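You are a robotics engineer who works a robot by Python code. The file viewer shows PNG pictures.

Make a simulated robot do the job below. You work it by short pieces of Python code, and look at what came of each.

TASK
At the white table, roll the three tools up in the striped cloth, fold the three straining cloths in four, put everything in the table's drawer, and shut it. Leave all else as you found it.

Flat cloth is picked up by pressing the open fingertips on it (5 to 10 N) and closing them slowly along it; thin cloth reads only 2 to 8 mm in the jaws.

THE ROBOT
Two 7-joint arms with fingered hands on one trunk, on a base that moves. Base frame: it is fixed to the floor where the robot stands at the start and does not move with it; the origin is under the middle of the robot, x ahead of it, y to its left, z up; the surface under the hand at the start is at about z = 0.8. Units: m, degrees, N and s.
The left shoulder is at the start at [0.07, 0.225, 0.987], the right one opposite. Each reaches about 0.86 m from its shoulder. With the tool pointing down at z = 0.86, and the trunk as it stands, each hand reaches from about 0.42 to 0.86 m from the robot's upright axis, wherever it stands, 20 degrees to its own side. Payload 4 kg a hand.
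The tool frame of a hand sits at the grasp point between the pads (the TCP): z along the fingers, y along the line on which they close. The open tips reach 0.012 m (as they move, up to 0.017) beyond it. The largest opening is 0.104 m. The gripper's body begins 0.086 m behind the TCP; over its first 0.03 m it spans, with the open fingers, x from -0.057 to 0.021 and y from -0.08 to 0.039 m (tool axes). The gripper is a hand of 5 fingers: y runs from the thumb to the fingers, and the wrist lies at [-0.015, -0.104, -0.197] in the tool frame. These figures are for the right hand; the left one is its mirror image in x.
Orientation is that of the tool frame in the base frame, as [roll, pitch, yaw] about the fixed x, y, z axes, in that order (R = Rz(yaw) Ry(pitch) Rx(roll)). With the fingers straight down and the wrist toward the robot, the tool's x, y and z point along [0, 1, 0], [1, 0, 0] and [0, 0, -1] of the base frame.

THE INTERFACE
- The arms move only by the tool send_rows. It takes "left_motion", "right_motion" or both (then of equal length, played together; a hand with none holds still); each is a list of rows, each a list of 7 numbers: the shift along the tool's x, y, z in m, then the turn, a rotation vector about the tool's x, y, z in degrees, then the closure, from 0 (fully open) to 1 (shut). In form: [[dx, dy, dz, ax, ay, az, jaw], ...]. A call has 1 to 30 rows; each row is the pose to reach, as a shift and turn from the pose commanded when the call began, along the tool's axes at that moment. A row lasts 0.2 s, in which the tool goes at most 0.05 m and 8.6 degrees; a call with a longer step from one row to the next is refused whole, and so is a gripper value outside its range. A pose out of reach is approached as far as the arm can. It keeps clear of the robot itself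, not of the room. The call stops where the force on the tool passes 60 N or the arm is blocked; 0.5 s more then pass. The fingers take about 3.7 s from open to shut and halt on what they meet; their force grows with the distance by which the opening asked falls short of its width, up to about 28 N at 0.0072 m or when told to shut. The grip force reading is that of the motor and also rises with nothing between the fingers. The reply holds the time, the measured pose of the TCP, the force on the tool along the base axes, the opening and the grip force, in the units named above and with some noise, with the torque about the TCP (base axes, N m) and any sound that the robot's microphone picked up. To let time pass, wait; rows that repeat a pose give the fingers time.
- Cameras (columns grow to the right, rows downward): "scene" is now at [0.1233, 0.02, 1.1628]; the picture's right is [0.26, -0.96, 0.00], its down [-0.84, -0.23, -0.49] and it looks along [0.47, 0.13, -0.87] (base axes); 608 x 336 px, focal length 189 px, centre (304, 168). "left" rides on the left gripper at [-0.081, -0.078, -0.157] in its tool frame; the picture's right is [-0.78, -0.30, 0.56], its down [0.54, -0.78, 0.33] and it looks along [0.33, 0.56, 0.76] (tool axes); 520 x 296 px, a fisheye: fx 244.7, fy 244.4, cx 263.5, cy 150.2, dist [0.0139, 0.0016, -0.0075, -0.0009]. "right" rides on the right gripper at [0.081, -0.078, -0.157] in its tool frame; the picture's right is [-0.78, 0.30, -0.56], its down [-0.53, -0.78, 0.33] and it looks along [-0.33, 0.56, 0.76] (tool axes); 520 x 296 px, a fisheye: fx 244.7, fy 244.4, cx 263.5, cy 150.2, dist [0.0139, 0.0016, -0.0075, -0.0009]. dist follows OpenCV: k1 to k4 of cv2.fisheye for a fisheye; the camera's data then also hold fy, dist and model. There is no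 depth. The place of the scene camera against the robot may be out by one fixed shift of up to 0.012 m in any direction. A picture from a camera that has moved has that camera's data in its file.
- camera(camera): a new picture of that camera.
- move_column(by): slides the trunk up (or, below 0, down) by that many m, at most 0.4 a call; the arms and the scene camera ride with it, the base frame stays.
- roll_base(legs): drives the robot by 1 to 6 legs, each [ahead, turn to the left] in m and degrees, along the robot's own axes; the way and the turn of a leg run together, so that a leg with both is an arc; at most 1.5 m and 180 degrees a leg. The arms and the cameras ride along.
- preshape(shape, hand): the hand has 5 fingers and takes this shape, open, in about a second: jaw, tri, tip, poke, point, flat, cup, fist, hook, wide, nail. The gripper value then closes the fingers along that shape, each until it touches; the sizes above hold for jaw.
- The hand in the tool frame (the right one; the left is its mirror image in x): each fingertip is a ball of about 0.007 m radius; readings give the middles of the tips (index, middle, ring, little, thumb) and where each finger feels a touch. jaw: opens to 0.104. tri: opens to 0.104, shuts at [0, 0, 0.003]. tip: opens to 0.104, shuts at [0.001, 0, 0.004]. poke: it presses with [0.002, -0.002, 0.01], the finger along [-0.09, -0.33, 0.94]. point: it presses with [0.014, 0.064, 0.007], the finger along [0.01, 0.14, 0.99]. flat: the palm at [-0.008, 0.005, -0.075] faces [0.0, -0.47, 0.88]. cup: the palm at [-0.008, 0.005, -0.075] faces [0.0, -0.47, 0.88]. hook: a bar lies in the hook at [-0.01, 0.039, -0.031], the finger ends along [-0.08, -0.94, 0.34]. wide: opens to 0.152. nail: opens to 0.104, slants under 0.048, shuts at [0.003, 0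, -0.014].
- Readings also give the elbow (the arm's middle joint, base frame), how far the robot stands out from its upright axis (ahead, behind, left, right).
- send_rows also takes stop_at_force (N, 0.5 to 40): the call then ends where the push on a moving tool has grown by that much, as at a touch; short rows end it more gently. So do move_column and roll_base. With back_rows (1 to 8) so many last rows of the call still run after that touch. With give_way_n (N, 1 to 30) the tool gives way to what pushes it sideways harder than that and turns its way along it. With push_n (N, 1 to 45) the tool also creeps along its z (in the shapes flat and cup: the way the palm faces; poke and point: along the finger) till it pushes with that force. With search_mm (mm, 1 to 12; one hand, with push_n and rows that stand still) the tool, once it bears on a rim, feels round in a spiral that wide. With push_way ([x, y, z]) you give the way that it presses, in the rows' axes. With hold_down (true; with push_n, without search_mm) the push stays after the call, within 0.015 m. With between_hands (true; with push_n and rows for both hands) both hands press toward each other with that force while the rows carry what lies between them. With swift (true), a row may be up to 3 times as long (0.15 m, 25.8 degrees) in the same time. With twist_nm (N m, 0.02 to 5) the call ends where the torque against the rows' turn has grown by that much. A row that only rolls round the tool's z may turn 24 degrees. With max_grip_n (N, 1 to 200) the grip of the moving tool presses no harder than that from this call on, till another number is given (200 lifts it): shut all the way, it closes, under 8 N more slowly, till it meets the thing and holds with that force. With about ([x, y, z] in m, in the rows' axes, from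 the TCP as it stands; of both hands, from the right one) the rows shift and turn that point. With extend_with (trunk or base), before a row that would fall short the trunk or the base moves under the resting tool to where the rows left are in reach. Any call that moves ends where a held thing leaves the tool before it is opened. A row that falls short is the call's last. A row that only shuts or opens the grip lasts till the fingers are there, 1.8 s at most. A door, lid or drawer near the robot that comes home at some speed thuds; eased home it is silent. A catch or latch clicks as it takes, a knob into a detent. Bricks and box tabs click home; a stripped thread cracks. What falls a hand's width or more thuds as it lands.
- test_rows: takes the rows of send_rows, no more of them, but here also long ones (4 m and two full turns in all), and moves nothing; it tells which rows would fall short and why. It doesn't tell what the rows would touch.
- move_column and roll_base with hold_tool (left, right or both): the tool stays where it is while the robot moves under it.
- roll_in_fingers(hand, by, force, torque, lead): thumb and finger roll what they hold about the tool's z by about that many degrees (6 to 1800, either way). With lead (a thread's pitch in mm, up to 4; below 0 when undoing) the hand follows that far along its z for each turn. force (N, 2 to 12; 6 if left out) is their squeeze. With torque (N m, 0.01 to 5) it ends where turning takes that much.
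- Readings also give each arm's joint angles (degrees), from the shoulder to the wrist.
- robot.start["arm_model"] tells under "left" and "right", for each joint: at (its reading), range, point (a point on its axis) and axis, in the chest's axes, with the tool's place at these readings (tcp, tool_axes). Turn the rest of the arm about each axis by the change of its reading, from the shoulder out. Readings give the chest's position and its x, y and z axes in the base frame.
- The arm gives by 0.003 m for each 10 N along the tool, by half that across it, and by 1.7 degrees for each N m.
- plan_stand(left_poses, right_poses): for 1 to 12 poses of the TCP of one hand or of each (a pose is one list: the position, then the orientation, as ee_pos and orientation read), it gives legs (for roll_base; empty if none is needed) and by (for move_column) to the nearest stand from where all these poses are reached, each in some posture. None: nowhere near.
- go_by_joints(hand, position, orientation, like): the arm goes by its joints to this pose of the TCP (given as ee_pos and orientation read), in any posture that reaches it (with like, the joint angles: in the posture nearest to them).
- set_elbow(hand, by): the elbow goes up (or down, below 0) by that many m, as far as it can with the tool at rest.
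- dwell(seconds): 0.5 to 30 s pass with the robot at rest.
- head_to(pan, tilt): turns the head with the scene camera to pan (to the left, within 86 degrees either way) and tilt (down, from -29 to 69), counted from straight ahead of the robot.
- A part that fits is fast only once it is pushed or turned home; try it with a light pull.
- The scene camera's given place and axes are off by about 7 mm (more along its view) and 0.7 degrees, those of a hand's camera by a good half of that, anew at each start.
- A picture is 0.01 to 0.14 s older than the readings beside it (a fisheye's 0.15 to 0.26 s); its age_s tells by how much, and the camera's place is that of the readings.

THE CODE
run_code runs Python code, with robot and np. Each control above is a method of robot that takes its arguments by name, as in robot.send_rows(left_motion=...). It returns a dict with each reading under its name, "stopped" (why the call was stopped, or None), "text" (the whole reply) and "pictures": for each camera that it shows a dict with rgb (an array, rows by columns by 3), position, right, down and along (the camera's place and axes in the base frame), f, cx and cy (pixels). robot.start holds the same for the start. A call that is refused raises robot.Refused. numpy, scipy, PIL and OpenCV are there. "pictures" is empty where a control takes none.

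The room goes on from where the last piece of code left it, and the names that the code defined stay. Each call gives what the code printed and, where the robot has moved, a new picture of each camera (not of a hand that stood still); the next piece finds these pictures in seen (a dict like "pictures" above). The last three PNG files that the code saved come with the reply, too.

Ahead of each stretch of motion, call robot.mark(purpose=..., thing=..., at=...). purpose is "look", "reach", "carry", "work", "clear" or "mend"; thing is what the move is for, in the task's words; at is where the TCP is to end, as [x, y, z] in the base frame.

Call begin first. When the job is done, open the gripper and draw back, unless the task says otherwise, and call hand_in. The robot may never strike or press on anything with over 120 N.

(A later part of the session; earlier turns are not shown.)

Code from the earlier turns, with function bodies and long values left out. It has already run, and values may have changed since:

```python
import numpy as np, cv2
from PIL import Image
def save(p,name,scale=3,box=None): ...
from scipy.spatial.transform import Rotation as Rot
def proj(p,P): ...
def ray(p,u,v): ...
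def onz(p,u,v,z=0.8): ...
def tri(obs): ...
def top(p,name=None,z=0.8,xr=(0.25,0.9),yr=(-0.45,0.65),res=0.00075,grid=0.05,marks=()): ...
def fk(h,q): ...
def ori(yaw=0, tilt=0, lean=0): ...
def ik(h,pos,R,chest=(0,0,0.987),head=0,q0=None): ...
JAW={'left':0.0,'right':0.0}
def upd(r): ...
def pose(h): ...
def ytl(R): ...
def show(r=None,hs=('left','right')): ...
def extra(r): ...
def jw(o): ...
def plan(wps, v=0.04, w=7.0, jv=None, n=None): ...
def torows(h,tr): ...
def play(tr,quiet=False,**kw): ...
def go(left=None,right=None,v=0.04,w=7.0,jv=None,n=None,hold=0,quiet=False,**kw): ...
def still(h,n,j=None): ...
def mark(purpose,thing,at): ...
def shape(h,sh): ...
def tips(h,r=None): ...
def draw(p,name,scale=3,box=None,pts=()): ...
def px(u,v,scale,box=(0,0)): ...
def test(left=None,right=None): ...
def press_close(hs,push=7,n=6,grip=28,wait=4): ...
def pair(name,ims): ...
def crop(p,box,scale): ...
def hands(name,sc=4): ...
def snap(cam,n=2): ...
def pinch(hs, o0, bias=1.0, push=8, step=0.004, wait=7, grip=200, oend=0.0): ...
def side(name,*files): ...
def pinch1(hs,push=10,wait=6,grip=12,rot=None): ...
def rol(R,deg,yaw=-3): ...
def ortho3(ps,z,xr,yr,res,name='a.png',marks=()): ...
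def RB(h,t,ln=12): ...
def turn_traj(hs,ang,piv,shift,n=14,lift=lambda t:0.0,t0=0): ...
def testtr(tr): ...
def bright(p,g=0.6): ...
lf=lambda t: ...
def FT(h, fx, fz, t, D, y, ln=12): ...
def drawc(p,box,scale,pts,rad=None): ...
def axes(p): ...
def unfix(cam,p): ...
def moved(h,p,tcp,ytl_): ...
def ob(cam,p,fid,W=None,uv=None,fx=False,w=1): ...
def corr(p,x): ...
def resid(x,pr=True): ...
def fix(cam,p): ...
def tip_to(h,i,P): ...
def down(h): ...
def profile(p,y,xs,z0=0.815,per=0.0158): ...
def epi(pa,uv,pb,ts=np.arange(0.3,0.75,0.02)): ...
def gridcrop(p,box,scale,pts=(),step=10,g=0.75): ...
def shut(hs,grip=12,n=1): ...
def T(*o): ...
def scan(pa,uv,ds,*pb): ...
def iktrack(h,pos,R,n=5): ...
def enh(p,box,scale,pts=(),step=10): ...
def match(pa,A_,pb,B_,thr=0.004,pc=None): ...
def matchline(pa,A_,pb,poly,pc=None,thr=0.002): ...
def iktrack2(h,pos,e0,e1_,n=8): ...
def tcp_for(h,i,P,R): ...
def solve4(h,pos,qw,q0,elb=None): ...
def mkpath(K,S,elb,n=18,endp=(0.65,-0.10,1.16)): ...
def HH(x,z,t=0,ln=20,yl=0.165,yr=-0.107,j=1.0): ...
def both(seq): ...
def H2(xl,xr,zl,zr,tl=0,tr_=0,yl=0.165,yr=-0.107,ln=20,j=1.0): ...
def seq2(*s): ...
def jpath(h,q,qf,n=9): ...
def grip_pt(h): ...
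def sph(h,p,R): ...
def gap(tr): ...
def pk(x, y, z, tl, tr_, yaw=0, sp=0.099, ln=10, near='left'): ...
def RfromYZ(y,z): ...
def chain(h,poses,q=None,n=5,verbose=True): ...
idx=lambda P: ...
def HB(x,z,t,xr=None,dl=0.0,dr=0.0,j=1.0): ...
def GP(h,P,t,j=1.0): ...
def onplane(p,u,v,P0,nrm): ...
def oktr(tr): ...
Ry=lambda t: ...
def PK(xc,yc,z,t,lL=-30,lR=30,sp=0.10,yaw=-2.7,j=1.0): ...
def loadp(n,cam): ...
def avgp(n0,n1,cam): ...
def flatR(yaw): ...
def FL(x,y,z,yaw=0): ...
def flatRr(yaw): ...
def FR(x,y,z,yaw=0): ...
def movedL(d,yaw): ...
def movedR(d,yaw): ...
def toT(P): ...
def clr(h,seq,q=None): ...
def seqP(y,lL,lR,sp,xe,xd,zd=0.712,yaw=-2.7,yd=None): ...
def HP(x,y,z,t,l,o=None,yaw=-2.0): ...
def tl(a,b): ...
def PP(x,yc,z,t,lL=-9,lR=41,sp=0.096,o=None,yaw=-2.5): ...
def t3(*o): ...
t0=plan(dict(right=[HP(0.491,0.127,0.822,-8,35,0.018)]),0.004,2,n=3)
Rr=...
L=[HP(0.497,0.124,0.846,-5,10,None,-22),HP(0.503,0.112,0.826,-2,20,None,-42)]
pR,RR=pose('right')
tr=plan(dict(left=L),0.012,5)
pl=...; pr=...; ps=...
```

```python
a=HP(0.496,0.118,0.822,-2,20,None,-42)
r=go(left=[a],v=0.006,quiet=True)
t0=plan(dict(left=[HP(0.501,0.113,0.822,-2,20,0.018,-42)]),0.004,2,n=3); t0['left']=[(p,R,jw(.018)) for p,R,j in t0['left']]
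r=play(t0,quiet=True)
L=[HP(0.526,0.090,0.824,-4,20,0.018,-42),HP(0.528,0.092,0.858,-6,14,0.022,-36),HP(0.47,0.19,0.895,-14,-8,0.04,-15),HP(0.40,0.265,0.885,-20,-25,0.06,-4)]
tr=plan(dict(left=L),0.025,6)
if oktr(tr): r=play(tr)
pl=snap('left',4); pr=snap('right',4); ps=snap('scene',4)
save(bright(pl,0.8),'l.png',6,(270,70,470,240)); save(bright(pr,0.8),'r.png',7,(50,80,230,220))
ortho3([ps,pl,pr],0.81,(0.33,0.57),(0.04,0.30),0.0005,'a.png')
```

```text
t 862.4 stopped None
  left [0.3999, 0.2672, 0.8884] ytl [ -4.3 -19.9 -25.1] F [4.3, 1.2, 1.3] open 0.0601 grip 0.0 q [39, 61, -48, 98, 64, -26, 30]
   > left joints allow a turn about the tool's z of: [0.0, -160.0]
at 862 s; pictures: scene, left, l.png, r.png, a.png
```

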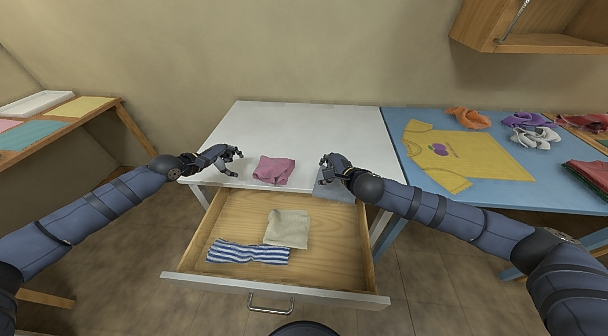

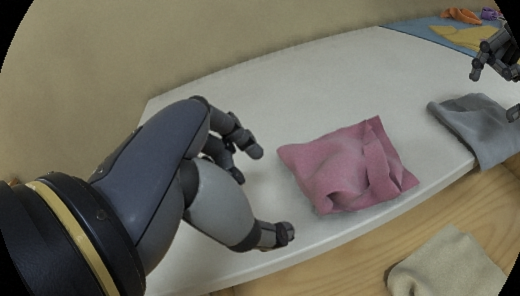

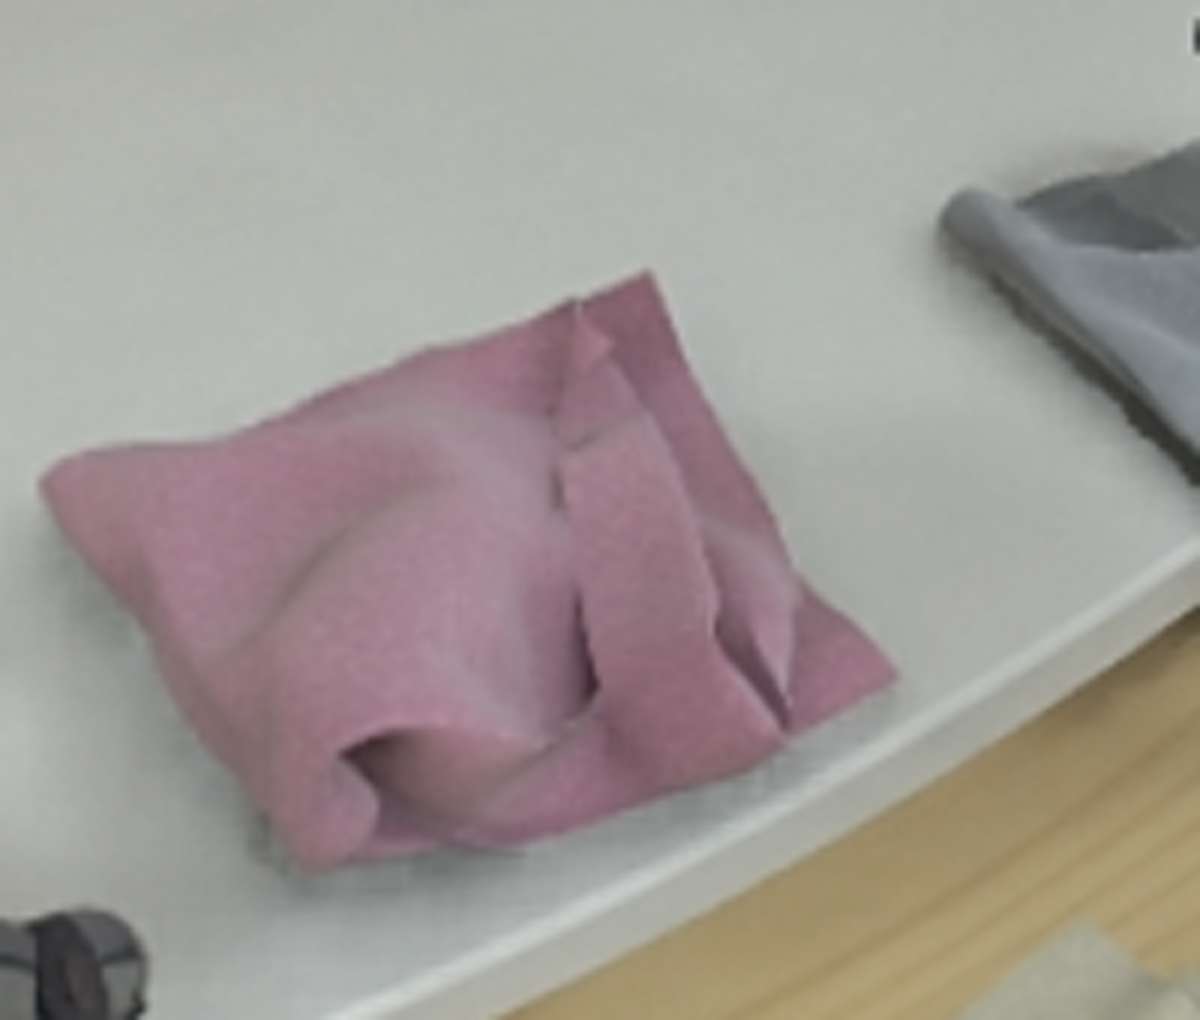

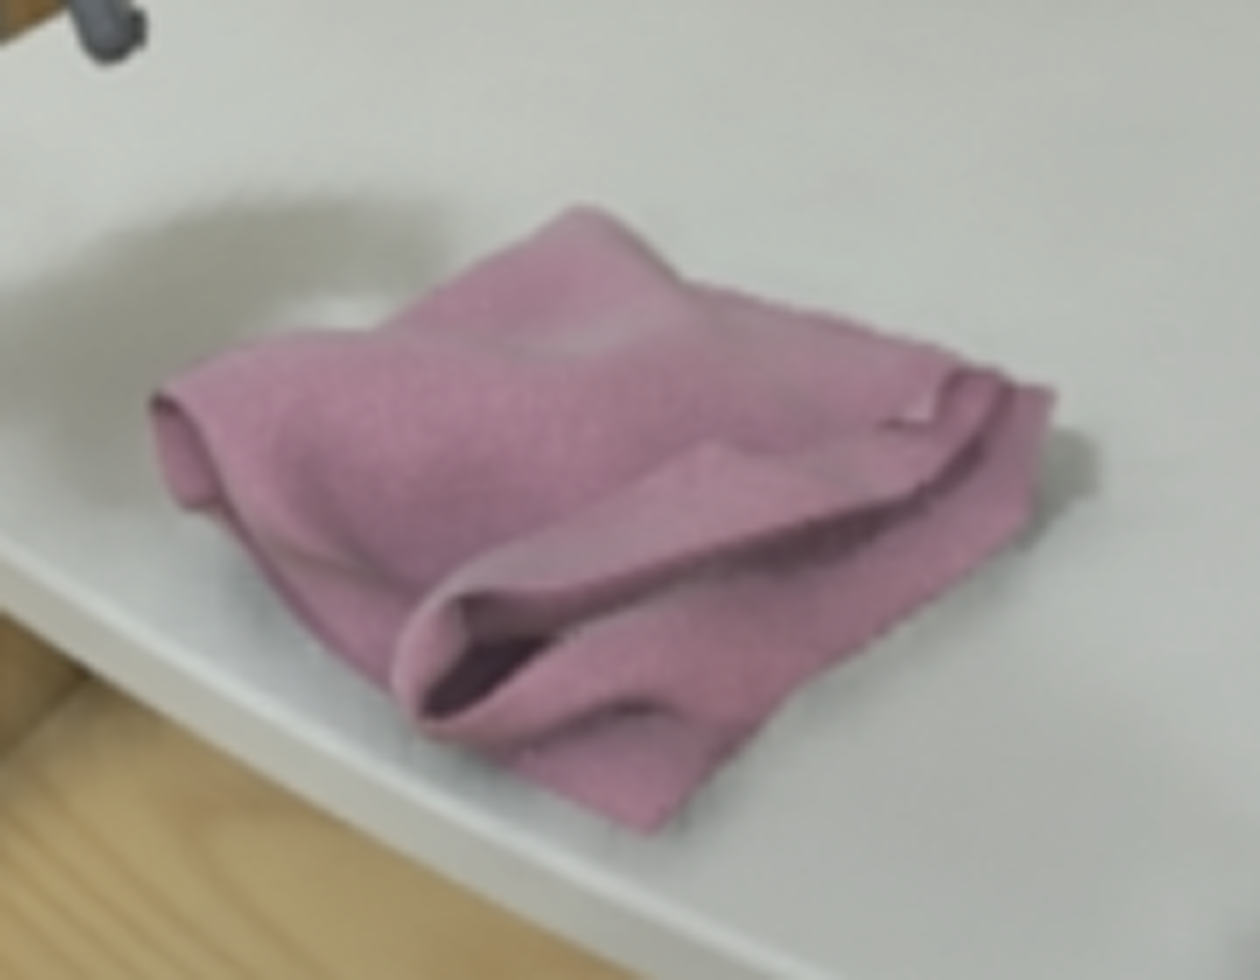

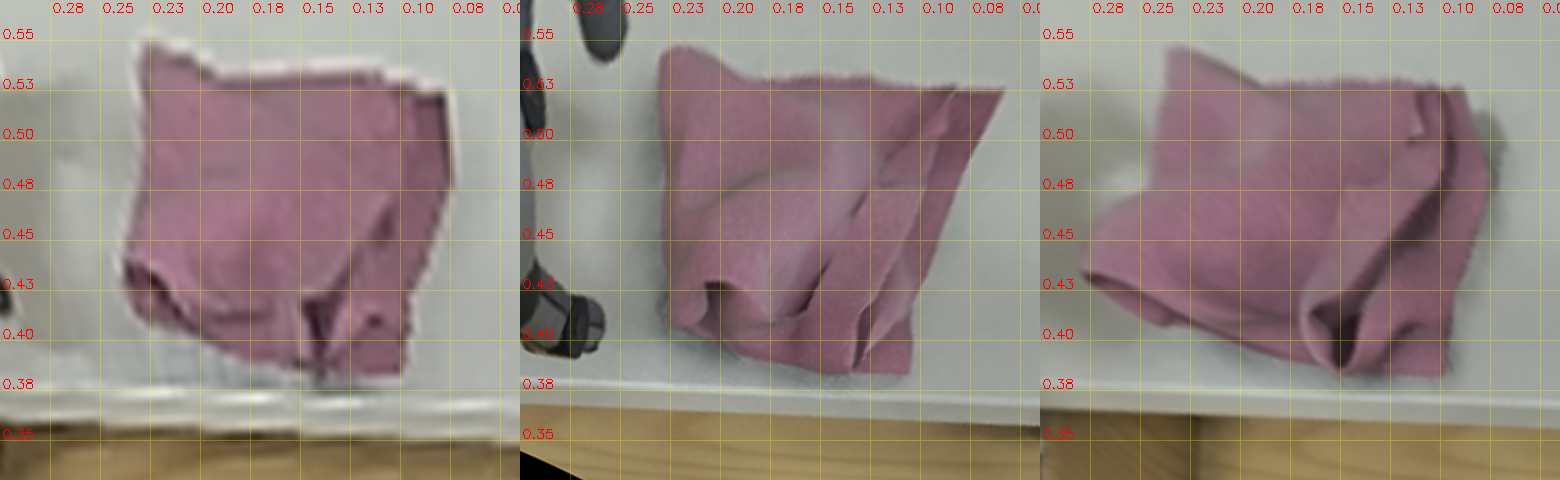

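```python
print('B tip',t3((pl,401,193.3),(pr,109.6,182.5)))
print('B top',t3((pl,388.8,174.6),(pr,116,164.6)))
print('A',t3((pl,419.3,182.5),(pr,142.5,198.7)))
print('lump top',t3((pl,326,195.4),(pr,71.4,136.5)))
print('lump bottom',t3((pl,321,215),(pr,77.5,152.5)))
print('pleat left',t3((pl,363,146),(pr,152,143)))
print('C4',t3((pl,366,119.5),(pr,187,132.5)))
print('C3',t3((pl,378,114.5),(pr,200.5,135)))
print('Stop',t3((pl,277,150),(pr,133,109.5)))
Image.fromarray(gridcrop(pl,(305,150,430,225),10,g=0.7)).save('l.png'); Image.fromarray(gridcrop(pr,(60,115,185,205),10,g=0.7)).save('r.png')
```

```text
B tip (array([0.378, 0.142, 0.821]), array([0., 0.]))
B top (array([0.398, 0.144, 0.832]), array([0.001, 0.001]))
A (array([0.386, 0.102, 0.804]), array([0., 0.]))
lump top (array([0.397, 0.221, 0.85 ]), array([0.001, 0.001]))
lump bottom (array([0.402, 0.227, 0.817]), array([0., 0.]))
pleat left (array([0.462, 0.134, 0.824]), array([0., 0.]))
C4 (array([0.502, 0.099, 0.828]), array([0.001, 0.001]))
C3 (array([0.501, 0.078, 0.83 ]), array([0., 0.]))
Stop (array([0.539, 0.229, 0.812]), array([0.001, 0.001]))
at 862 s; pictures: l.png, r.png
```

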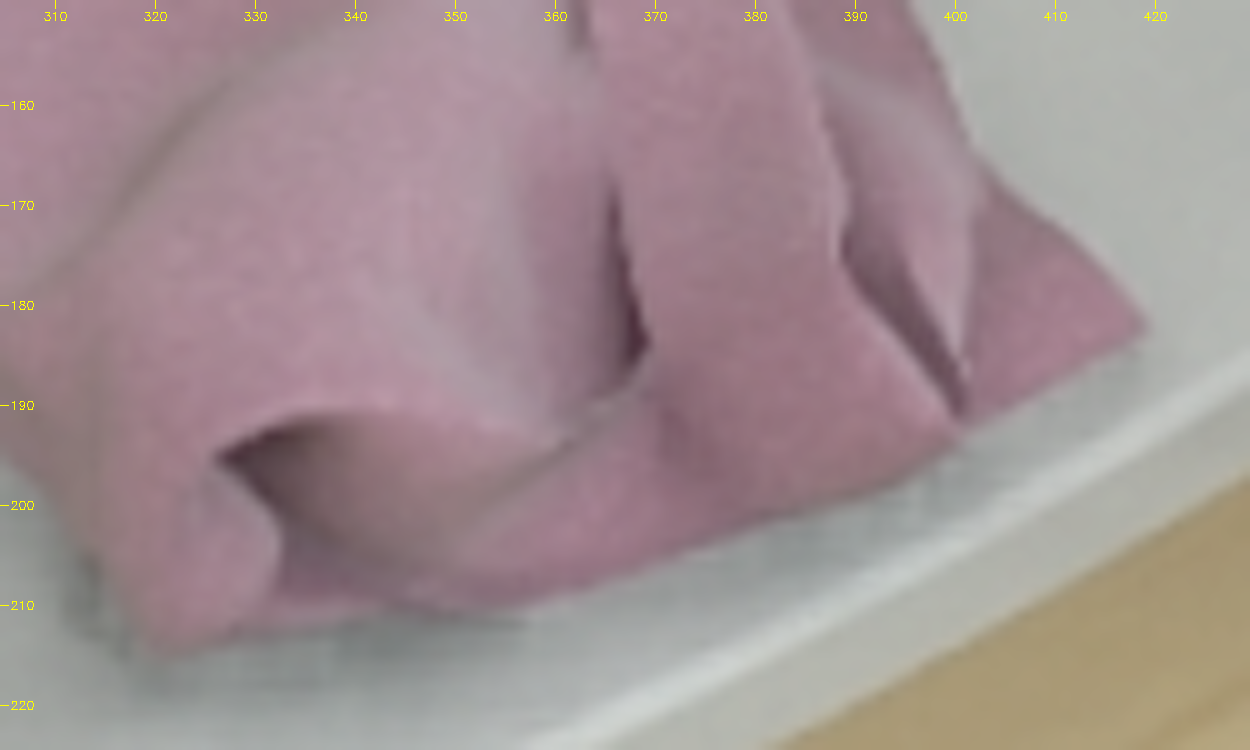

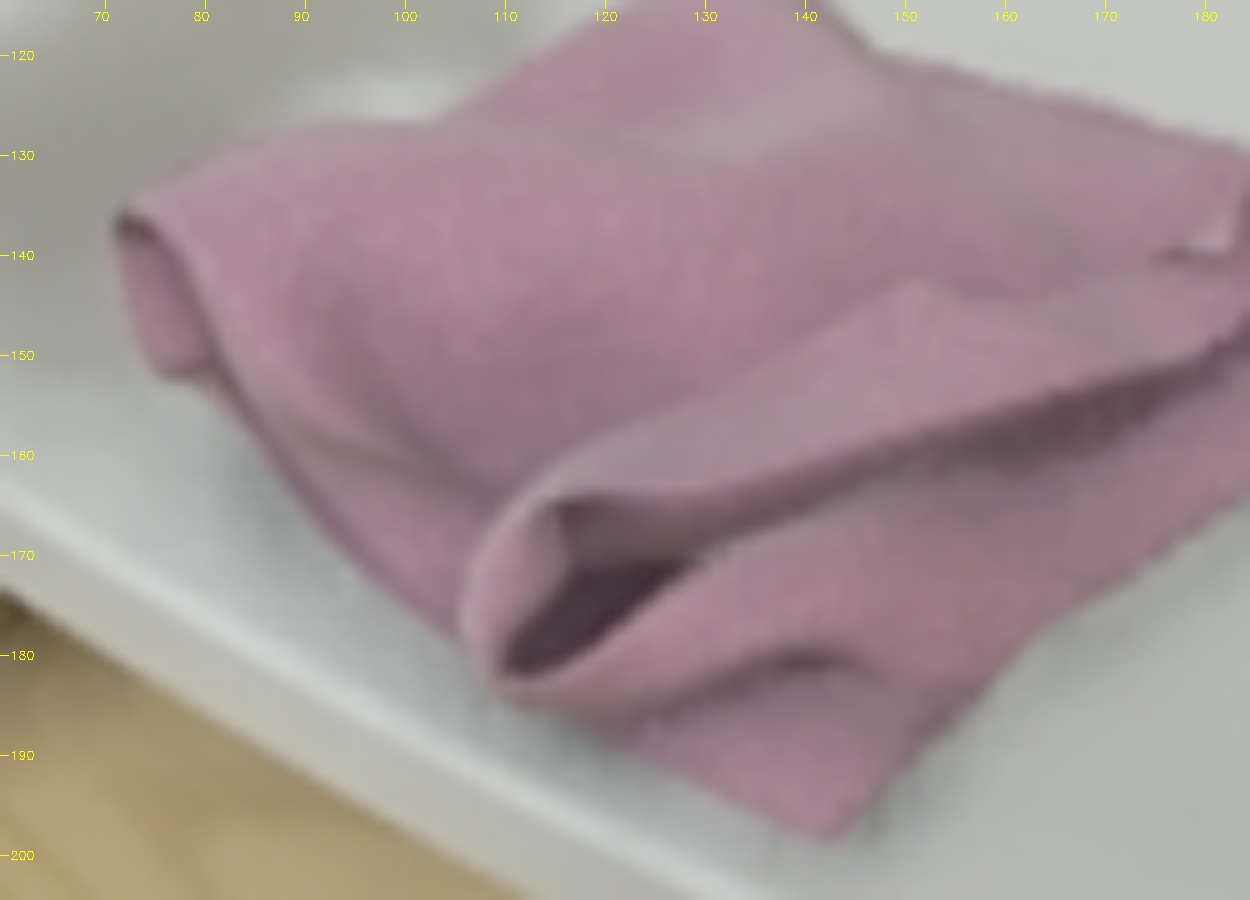

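```python
tB,lB=-38,28
Rr=[HP(0.355,0.08,0.875,-28,lB,0.046),HP(0.358,0.150,0.838,tB,lB,0.046),HP(0.372,0.156,0.825,tB,lB,0.046),HP(0.388,0.156,0.824,tB,lB,0.044)]
pL,RL=pose('left'); clr('right',Rr)
tr=plan(dict(right=Rr),0.02,5); print(gap(dict(right=tr['right'],left=[(pL,RL,0)]*len(tr['right']))).min())
if oktr(tr):
    mark('mend','pink straining cloth',Rr[-1][0]); r=play(tr); print(tips('right').round(4)[[0,4]])
    pl=snap('left',3); pr=snap('right',3)
    save(bright(pl,0.8),'l.png',6,(270,70,470,240)); save(bright(pr,0.8),'r.png',5,(100,80,340,280))
```

```text
r [0.353 0.078 0.878] [ 52  20 -79 104 -10 -61  99] err 0.0 wr [ 0.18 -0.02  0.98] {}
r [0.356 0.148 0.841] [ 47   8 -84  89 -31 -59 108] err 0.0 wr [0.17 0.05 0.91] {}
r [0.37  0.154 0.828] [ 47   6 -84  83 -33 -56 110] err 0.0 wr [0.18 0.05 0.9 ] {'top': (0.022, 12)}
r [0.386 0.154 0.827] [ 48   5 -83  80 -32 -53 111] err 0.0 wr [0.2  0.05 0.89] {'top': (0.006, 12)}
0.095
t 865.6 stopped None
  right [0.3859, 0.154, 0.8255] ytl [ -1.6 -38.3  27.9] F [-1.2, -0.1, 0.4] open 0.0442 grip 0.1 q [48, 6, -84, 80, -33, -53, 111]
   > right joints allow a turn about the tool's z of: [50.0, -300.0]
[[0.411 0.155 0.841]
 [0.365 0.155 0.804]]
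at 866 s; pictures: scene, right, l.png, r.png
```

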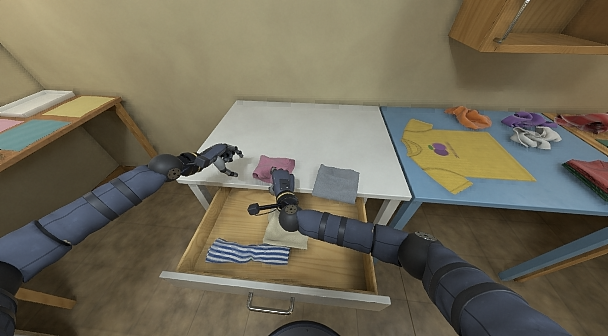

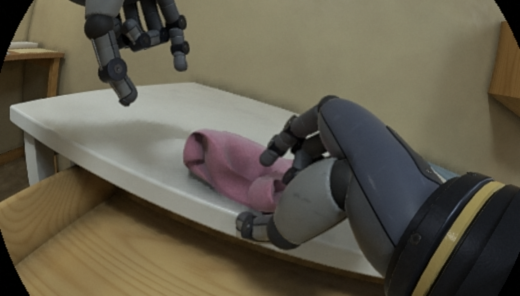

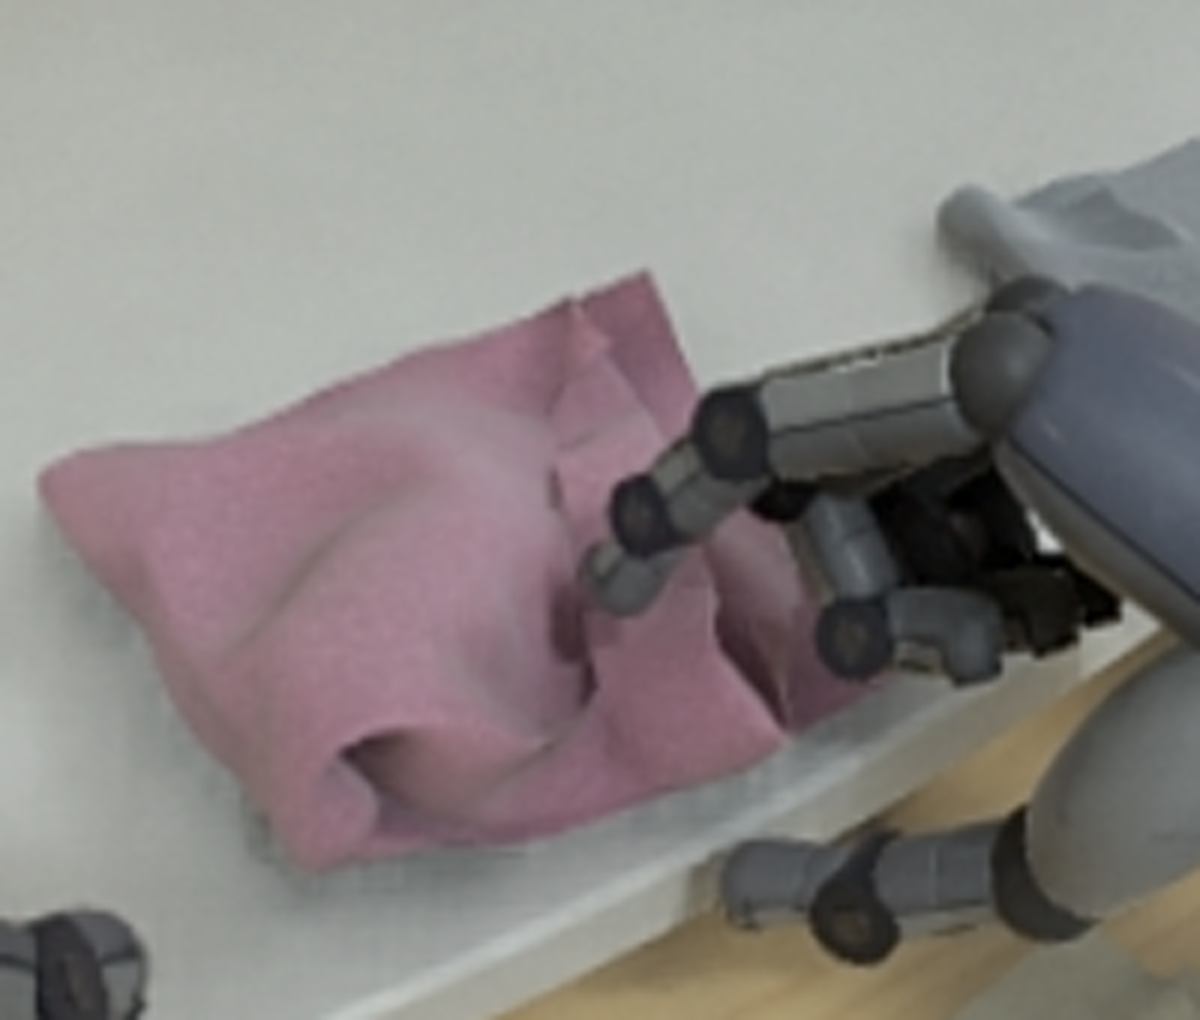

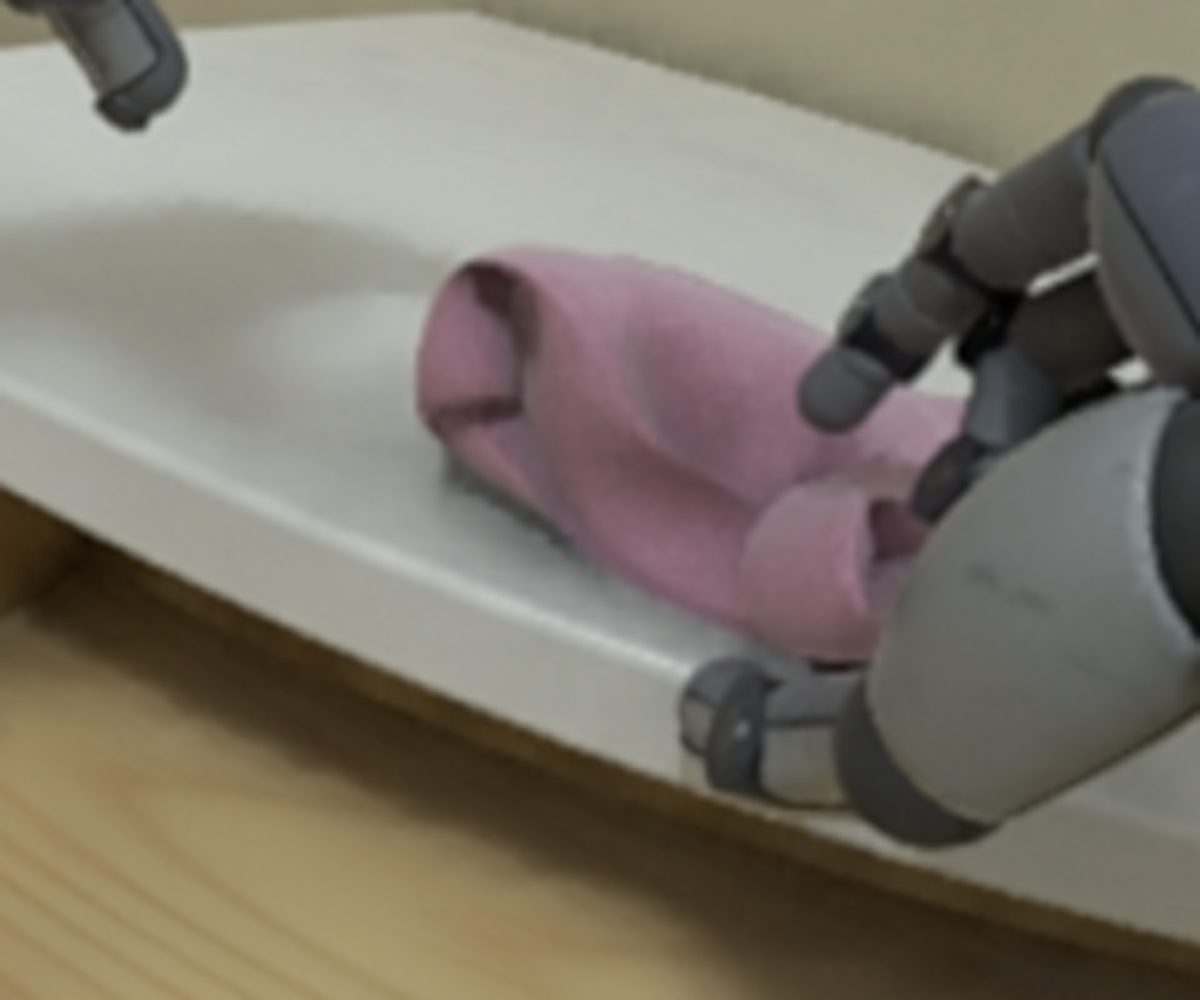

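```python
Rr=[HP(0.390,0.154,0.822,tB,lB,0.028),HP(0.390,0.154,0.819,tB,lB,0.014),HP(0.389,0.154,0.818,tB,lB,0.012)]
r=go(right=Rr,v=0.004,jv=0.06,stop_at_force=10); print(tips('right').round(4)[[0,4]])
if not r['stopped']:
    r=shut(['right'],12,2); JAW['right']=1.0
    pl0=snap('left',2)
    r=go(right=[HP(0.387,0.148,0.823,tB,lB),HP(0.388,0.130,0.823,tB,lB)],v=0.007)
pl=snap('left',3); pr=snap('right',3)
save(bright(pl0,0.8),'a.png',5,(270,70,470,240)); save(bright(pl,0.8),'l.png',5,(270,70,470,240)); save(bright(pr,0.8),'r.png',5,(100,80,340,280))
```

```text
t 867.5 stopped None
  right [0.3852, 0.1524, 0.8212] ytl [ -2.  -37.6  27.8] F [-3.4, -0.5, 0.0] open 0.0172 grip 5.4 q [48, 5, -83, 79, -32, -53, 111]
   > right_touch: [-, -, -, -, [-0.004, -0.0196, 0.011]]
   > right joints allow a turn about the tool's z of: [50.0, -310.0]
[[0.393 0.154 0.825]
 [0.373 0.154 0.809]]
t 868.5 stopped None
  right [0.3868, 0.1523, 0.8212] ytl [ -2.1 -37.9  27.8] F [-0.1, -0.3, -0.5] open 0.0099 grip 12.1 q [48, 5, -83, 79, -33, -53, 111]
   > right joints allow a turn about the tool's z of: [50.0, -310.0]
right [0.002 0.005 0.002] [ 0.001 -0.011  0.001] 0.0156
t 870.4 stopped None
  right [0.3855, 0.1279, 0.826] ytl [ -2.4 -38.2  28.5] F [-0.1, 0.7, 1.4] open 0.0043 grip 11.4 q [47, 10, -82, 84, -33, -53, 111]
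   > right joints allow a turn about the tool's z of: [70.0, -340.0]
at 870 s; pictures: scene, right, a.png, l.png, r.png
```

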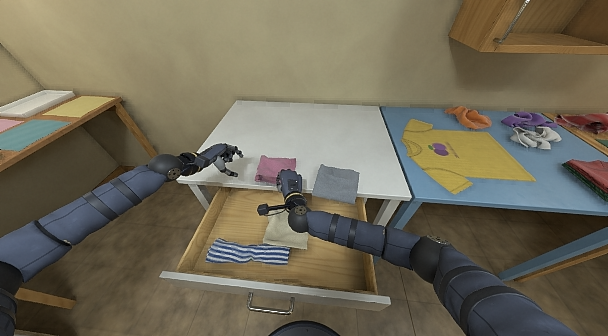

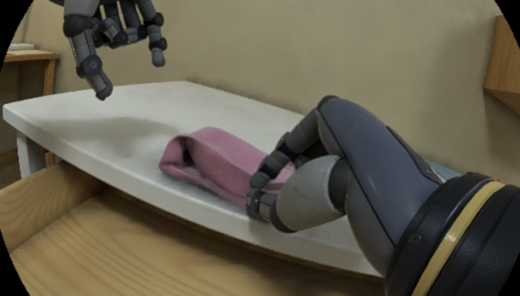

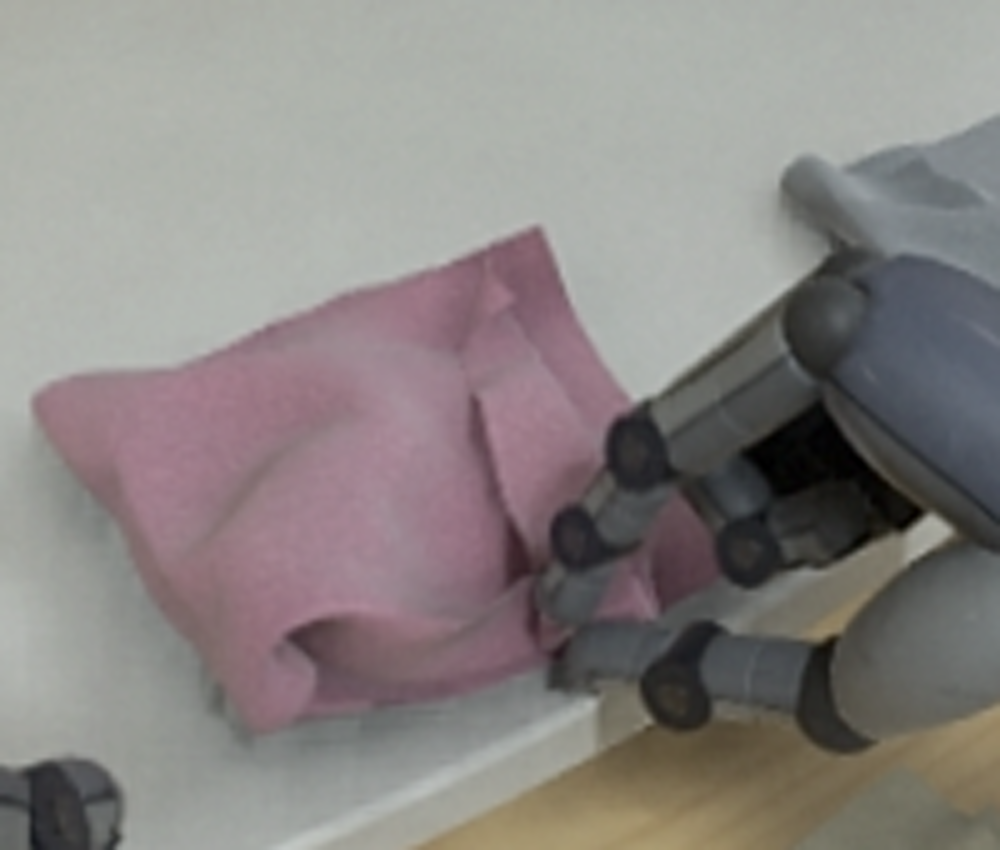

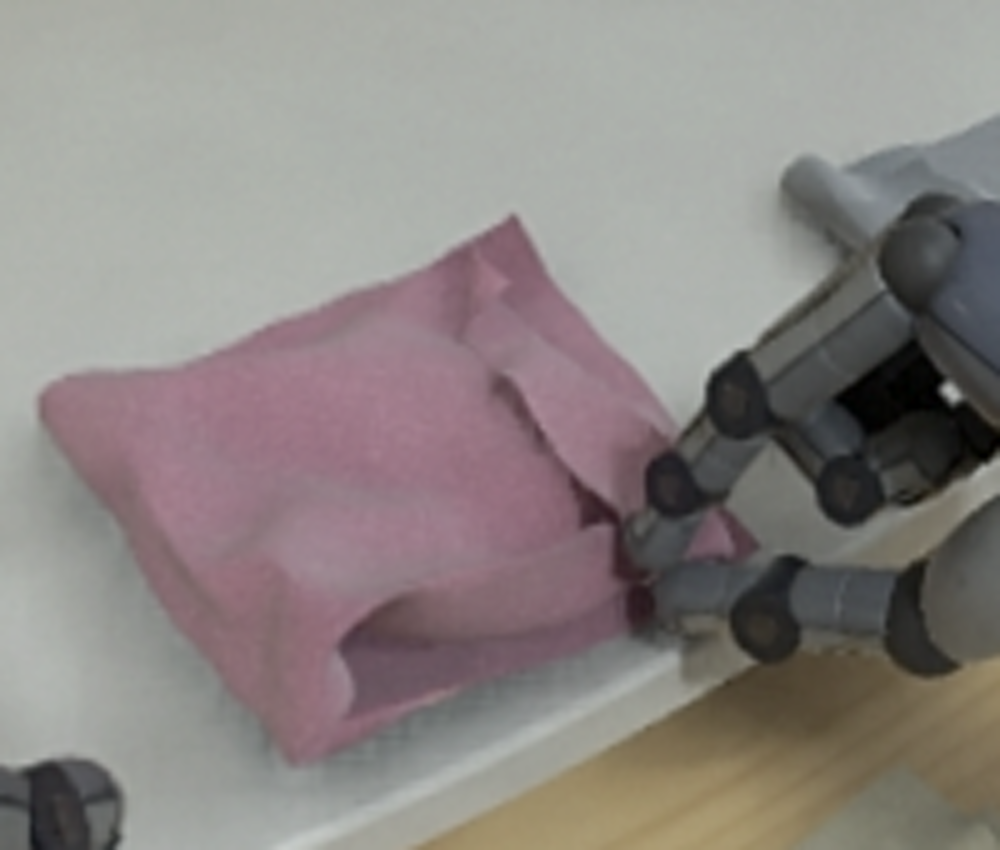

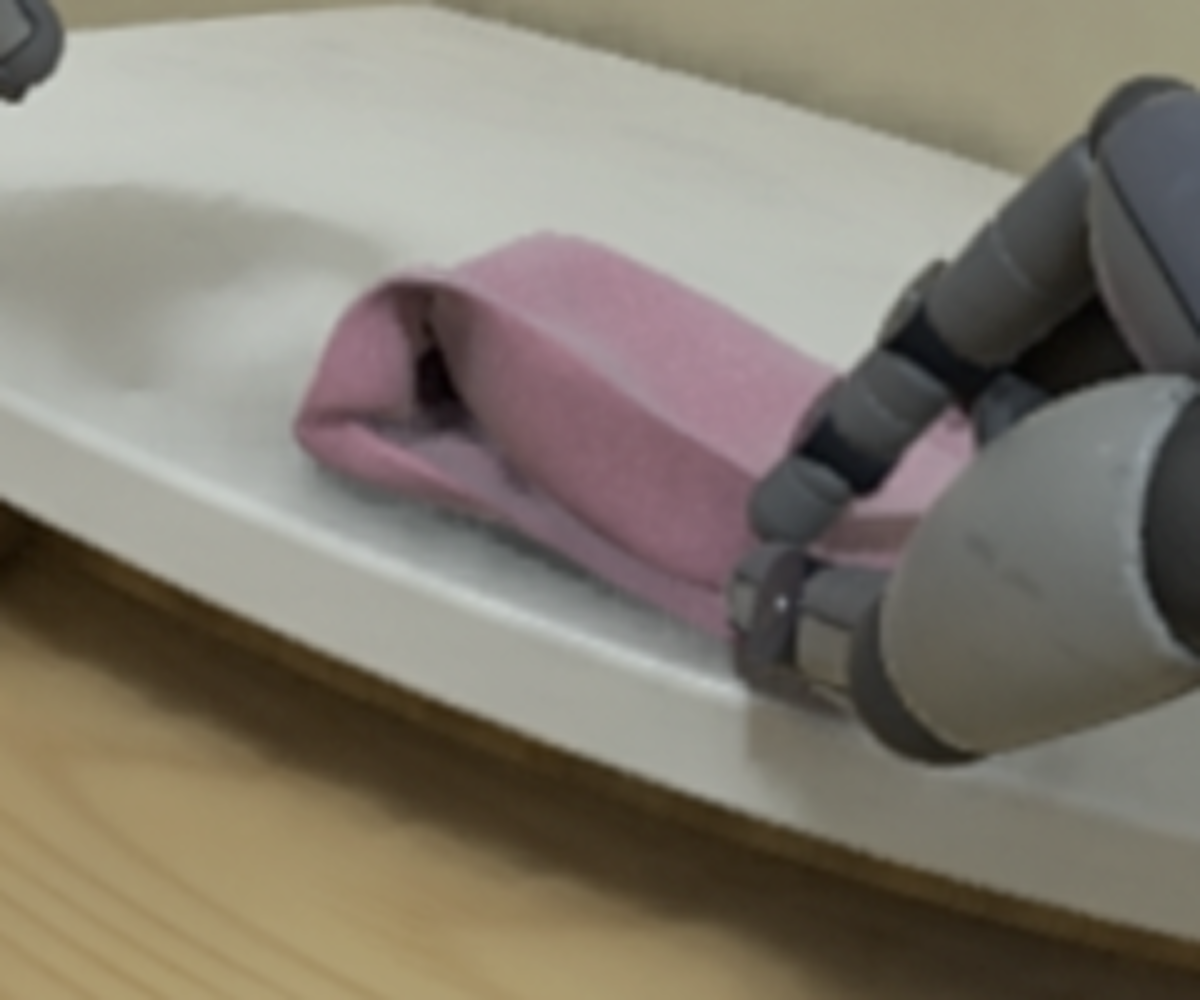

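```python
r=go(right=[HP(0.386,0.114,0.818,tB,lB)],v=0.007,quiet=True)
t0=plan(dict(right=[HP(0.384,0.114,0.820,tB,lB,0.024)]),0.004,2,n=3); t0['right']=[(p,R,jw(.024)) for p,R,j in t0['right']]
r=play(t0,quiet=True)
def IX(x,y,z,t,l,o,yaw=-2.0):
    R=Rot.from_euler('z',yaw,degrees=True)*rol(ori(0,0,l),t,0); return (np.array([x,y,z])-R.apply([0,o/2+0.007,0.004]),R,jw(o))
Rr=[HP(0.372,0.110,0.832,-32,lB,0.05),IX(0.425,0.110,0.855,-22,26,0.064),IX(0.430,0.112,0.845,-20,26,0.064)]
L=[HP(0.40,0.245,0.88,-20,-27,0.062),IX(0.438,0.20,0.872,-20,-30,0.064),IX(0.440,0.190,0.86,-20,-32,0.064)]
print(gap(dict(left=L,right=Rr))); clr('left',L+[IX(0.44,0.19,0.806,-20,-32,0.064)]); clr('right',Rr+[IX(0.43,0.112,0.806,-20,26,0.064)])
tr=plan(dict(left=L,right=Rr),0.014,4)
if oktr(tr):
    mark('mend','pink straining cloth',Rr[-1][0]); r=play(tr)
    pl=snap('left',3); pr=snap('right',3); ps=snap('scene',4)
    save(bright(pl,0.8),'l.png',4,(170,60,480,296)); save(bright(pr,0.8),'r.png',4,(50,60,360,296))
    ortho3([ps,pl,pr],0.81,(0.33,0.57),(0.04,0.30),0.0005,'a.png')
```

```text
[0.099 0.032 0.024]
l [0.399 0.247 0.883] [ 36  59 -46 100  56 -28  39] err 0.0 wr [0.25 0.36 1.01] {}
l [0.4   0.203 0.862] [ 34  52 -45  99  49 -27  43] err 0.0 wr [0.25 0.32 0.98] {}
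l [0.402 0.193 0.85 ] [ 34  51 -47  97  51 -25  41] err 0.0 wr [0.25 0.32 0.96] {'top': (0.029, 12)}
l [0.402 0.193 0.796] [ 32  48 -50  90  51 -17  37] err 0.0 wr [0.25 0.32 0.91] {'top': (-0.001, 11)}
r [0.37  0.108 0.835] [ 49  14 -82  92 -21 -56 106] err 0.0 wr [0.19 0.01 0.92] {'top': (0.026, 12)}
r [0.387 0.11  0.844] [ 55  13 -80  89  -2 -57  98] err 0.0 wr [0.22 0.02 0.96] {'top': (0.027, 12)}
r [0.392 0.112 0.835] [ 55  12 -80  87   0 -56  97] err 0.0 wr [0.23 0.02 0.96] {'top': (0.019, 12)}
r [0.392 0.112 0.796] [ 52  11 -81  82  -4 -52 100] err 0.0 wr [0.23 0.02 0.92] {'top': (-0.001, 11)}
t 874.7 stopped None
  left [0.4025, 0.1933, 0.8499] ytl [ -2.  -19.9 -32. ] F [2.0, 2.6, 4.2] open 0.064 grip 0.1 q [35, 51, -48, 97, 51, -24, 42]
  right [0.3929, 0.1116, 0.835] ytl [ -2.  -19.9  26.2] F [-1.1, -0.9, 0.3] open 0.0627 grip 0.0 q [55, 12, -80, 87, 0, -56, 97]
   > left joints allow a turn about the tool's z of: [10.0, -170.0]
   > right joints allow a turn about the tool's z of: [80.0, -170.0]
at 875 s; pictures: scene, right, left, l.png, r.png, a.png
```

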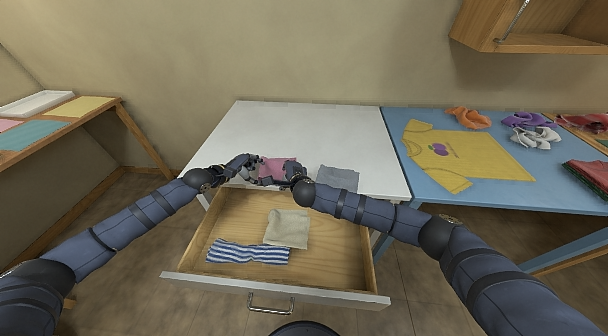

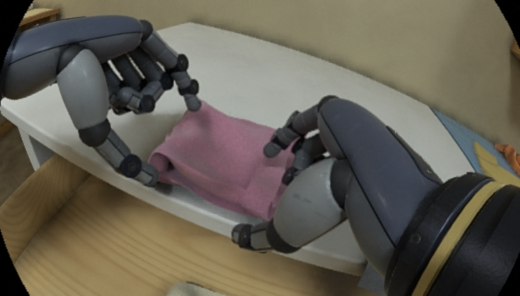

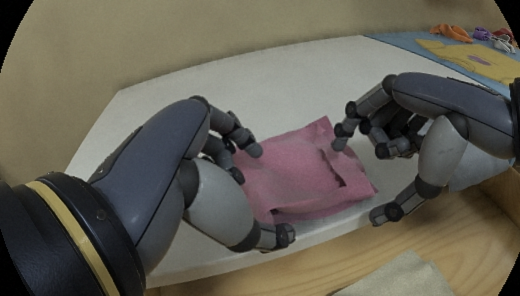

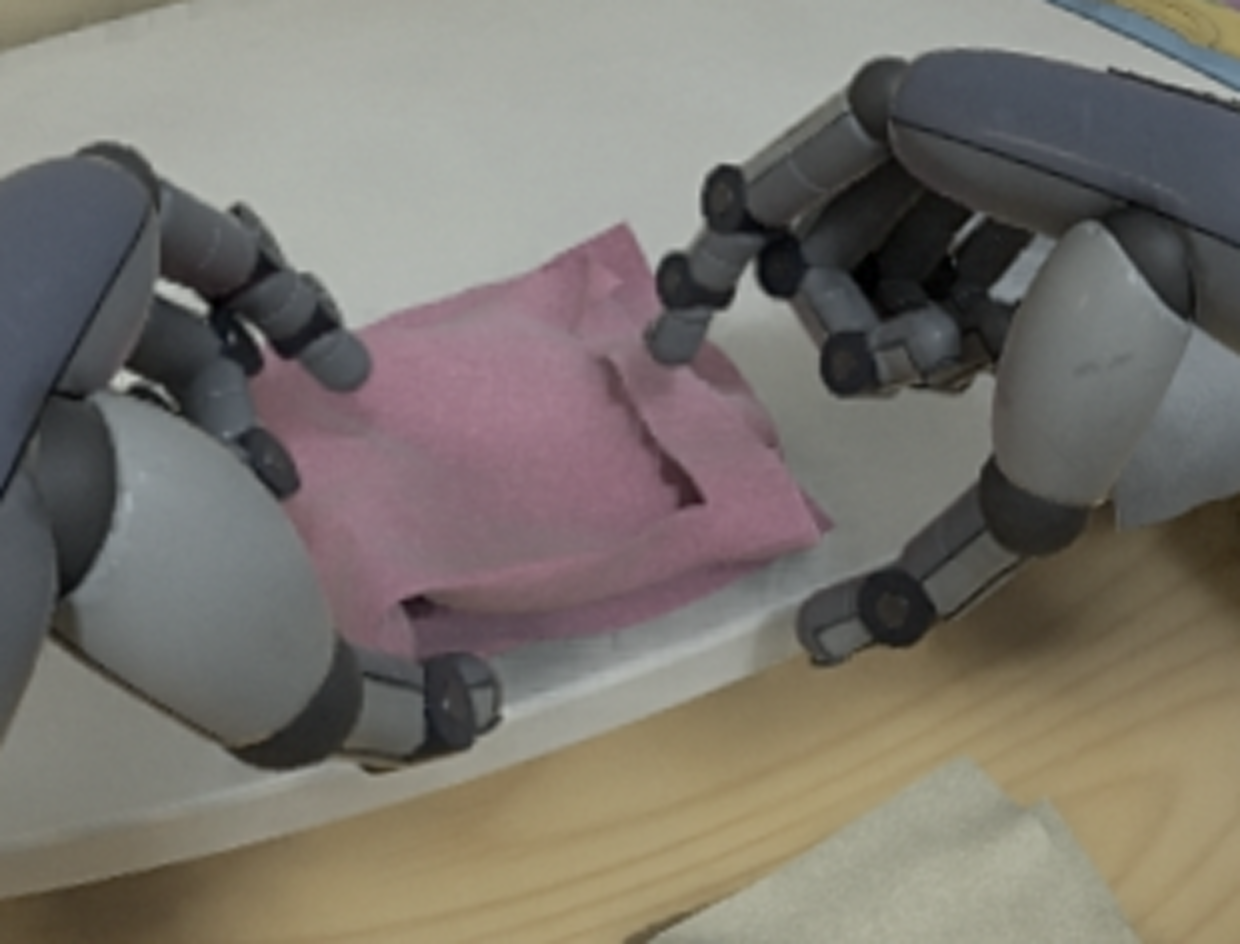

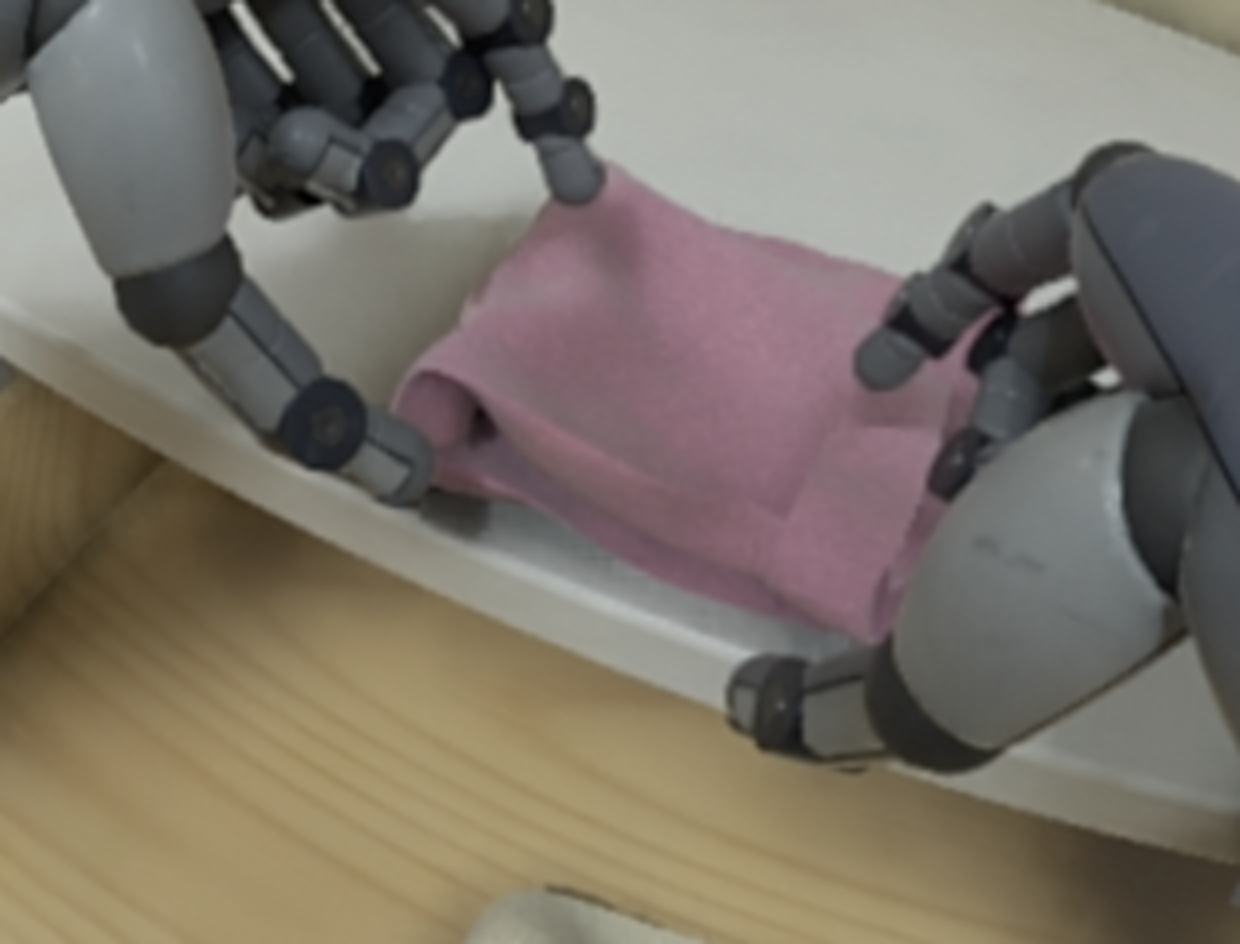

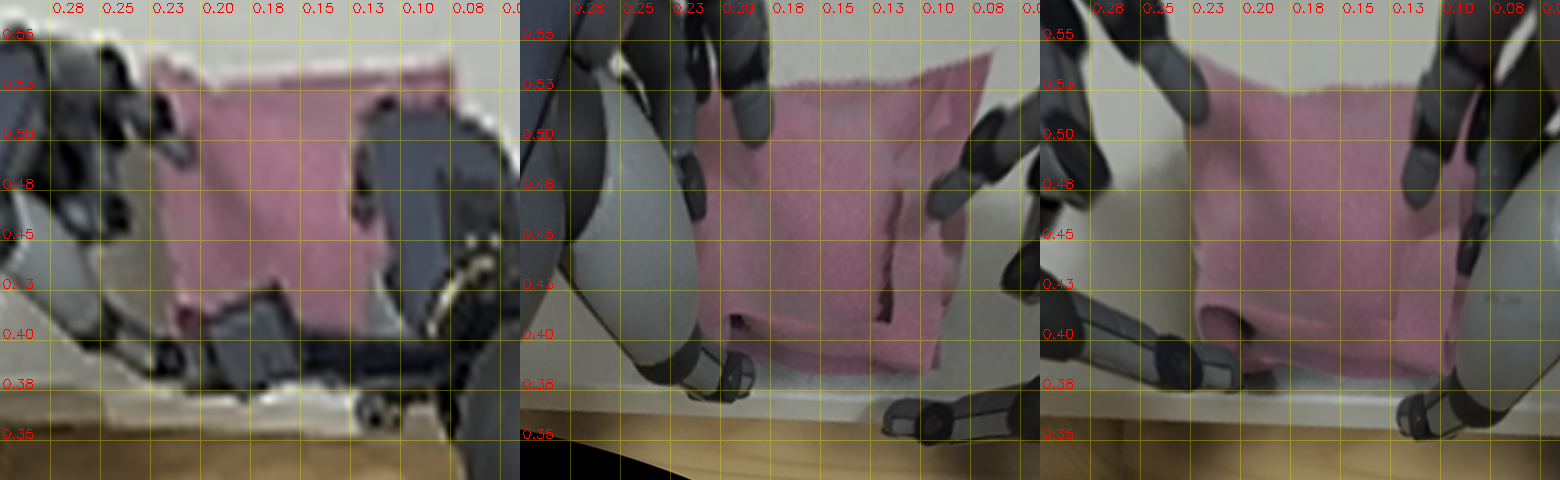

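```python
r=go(left=[IX(0.440,0.183,0.822,-20,-32,0.064)],right=[IX(0.434,0.112,0.822,-20,26,0.064)],v=0.012,quiet=True)
F0={h:np.array(r[h+'_wrist_force']) for h in ('left','right')}
r=go(left=[IX(0.440,0.183,0.8035,-20,-32,0.064)],right=[IX(0.434,0.112,0.8035,-20,26,0.064)],v=0.004,stop_at_force=9)
for h in ('left','right'): print(h,tips(h).round(4)[[0,4]],np.array(r[h+'_wrist_force'])-F0[h])
```

```text
t 877.5 stopped None
  left [0.4018, 0.1868, 0.7968] ytl [ -2.1 -20.7 -32. ] F [1.8, 2.4, 6.8] open 0.0647 grip 0.1 q [31, 47, -49, 90, 48, -17, 40]
  right [0.3954, 0.1121, 0.7979] ytl [ -2.  -20.3  26.3] F [-0.3, -0.5, 5.4] open 0.0634 grip 0.1 q [52, 10, -80, 81, -5, -51, 99]
   > left joints allow a turn about the tool's z of: [0.0, -190.0]
   > right joints allow a turn about the tool's z of: [80.0, -150.0]
left [[0.44  0.183 0.808]
 [0.365 0.187 0.78 ]] [ 0.  -0.6  2.3]
right [[0.435 0.112 0.809]
 [0.359 0.114 0.781]] [ 0.3 -0.1  3.9]
at 878 s; pictures: scene, right, left
```

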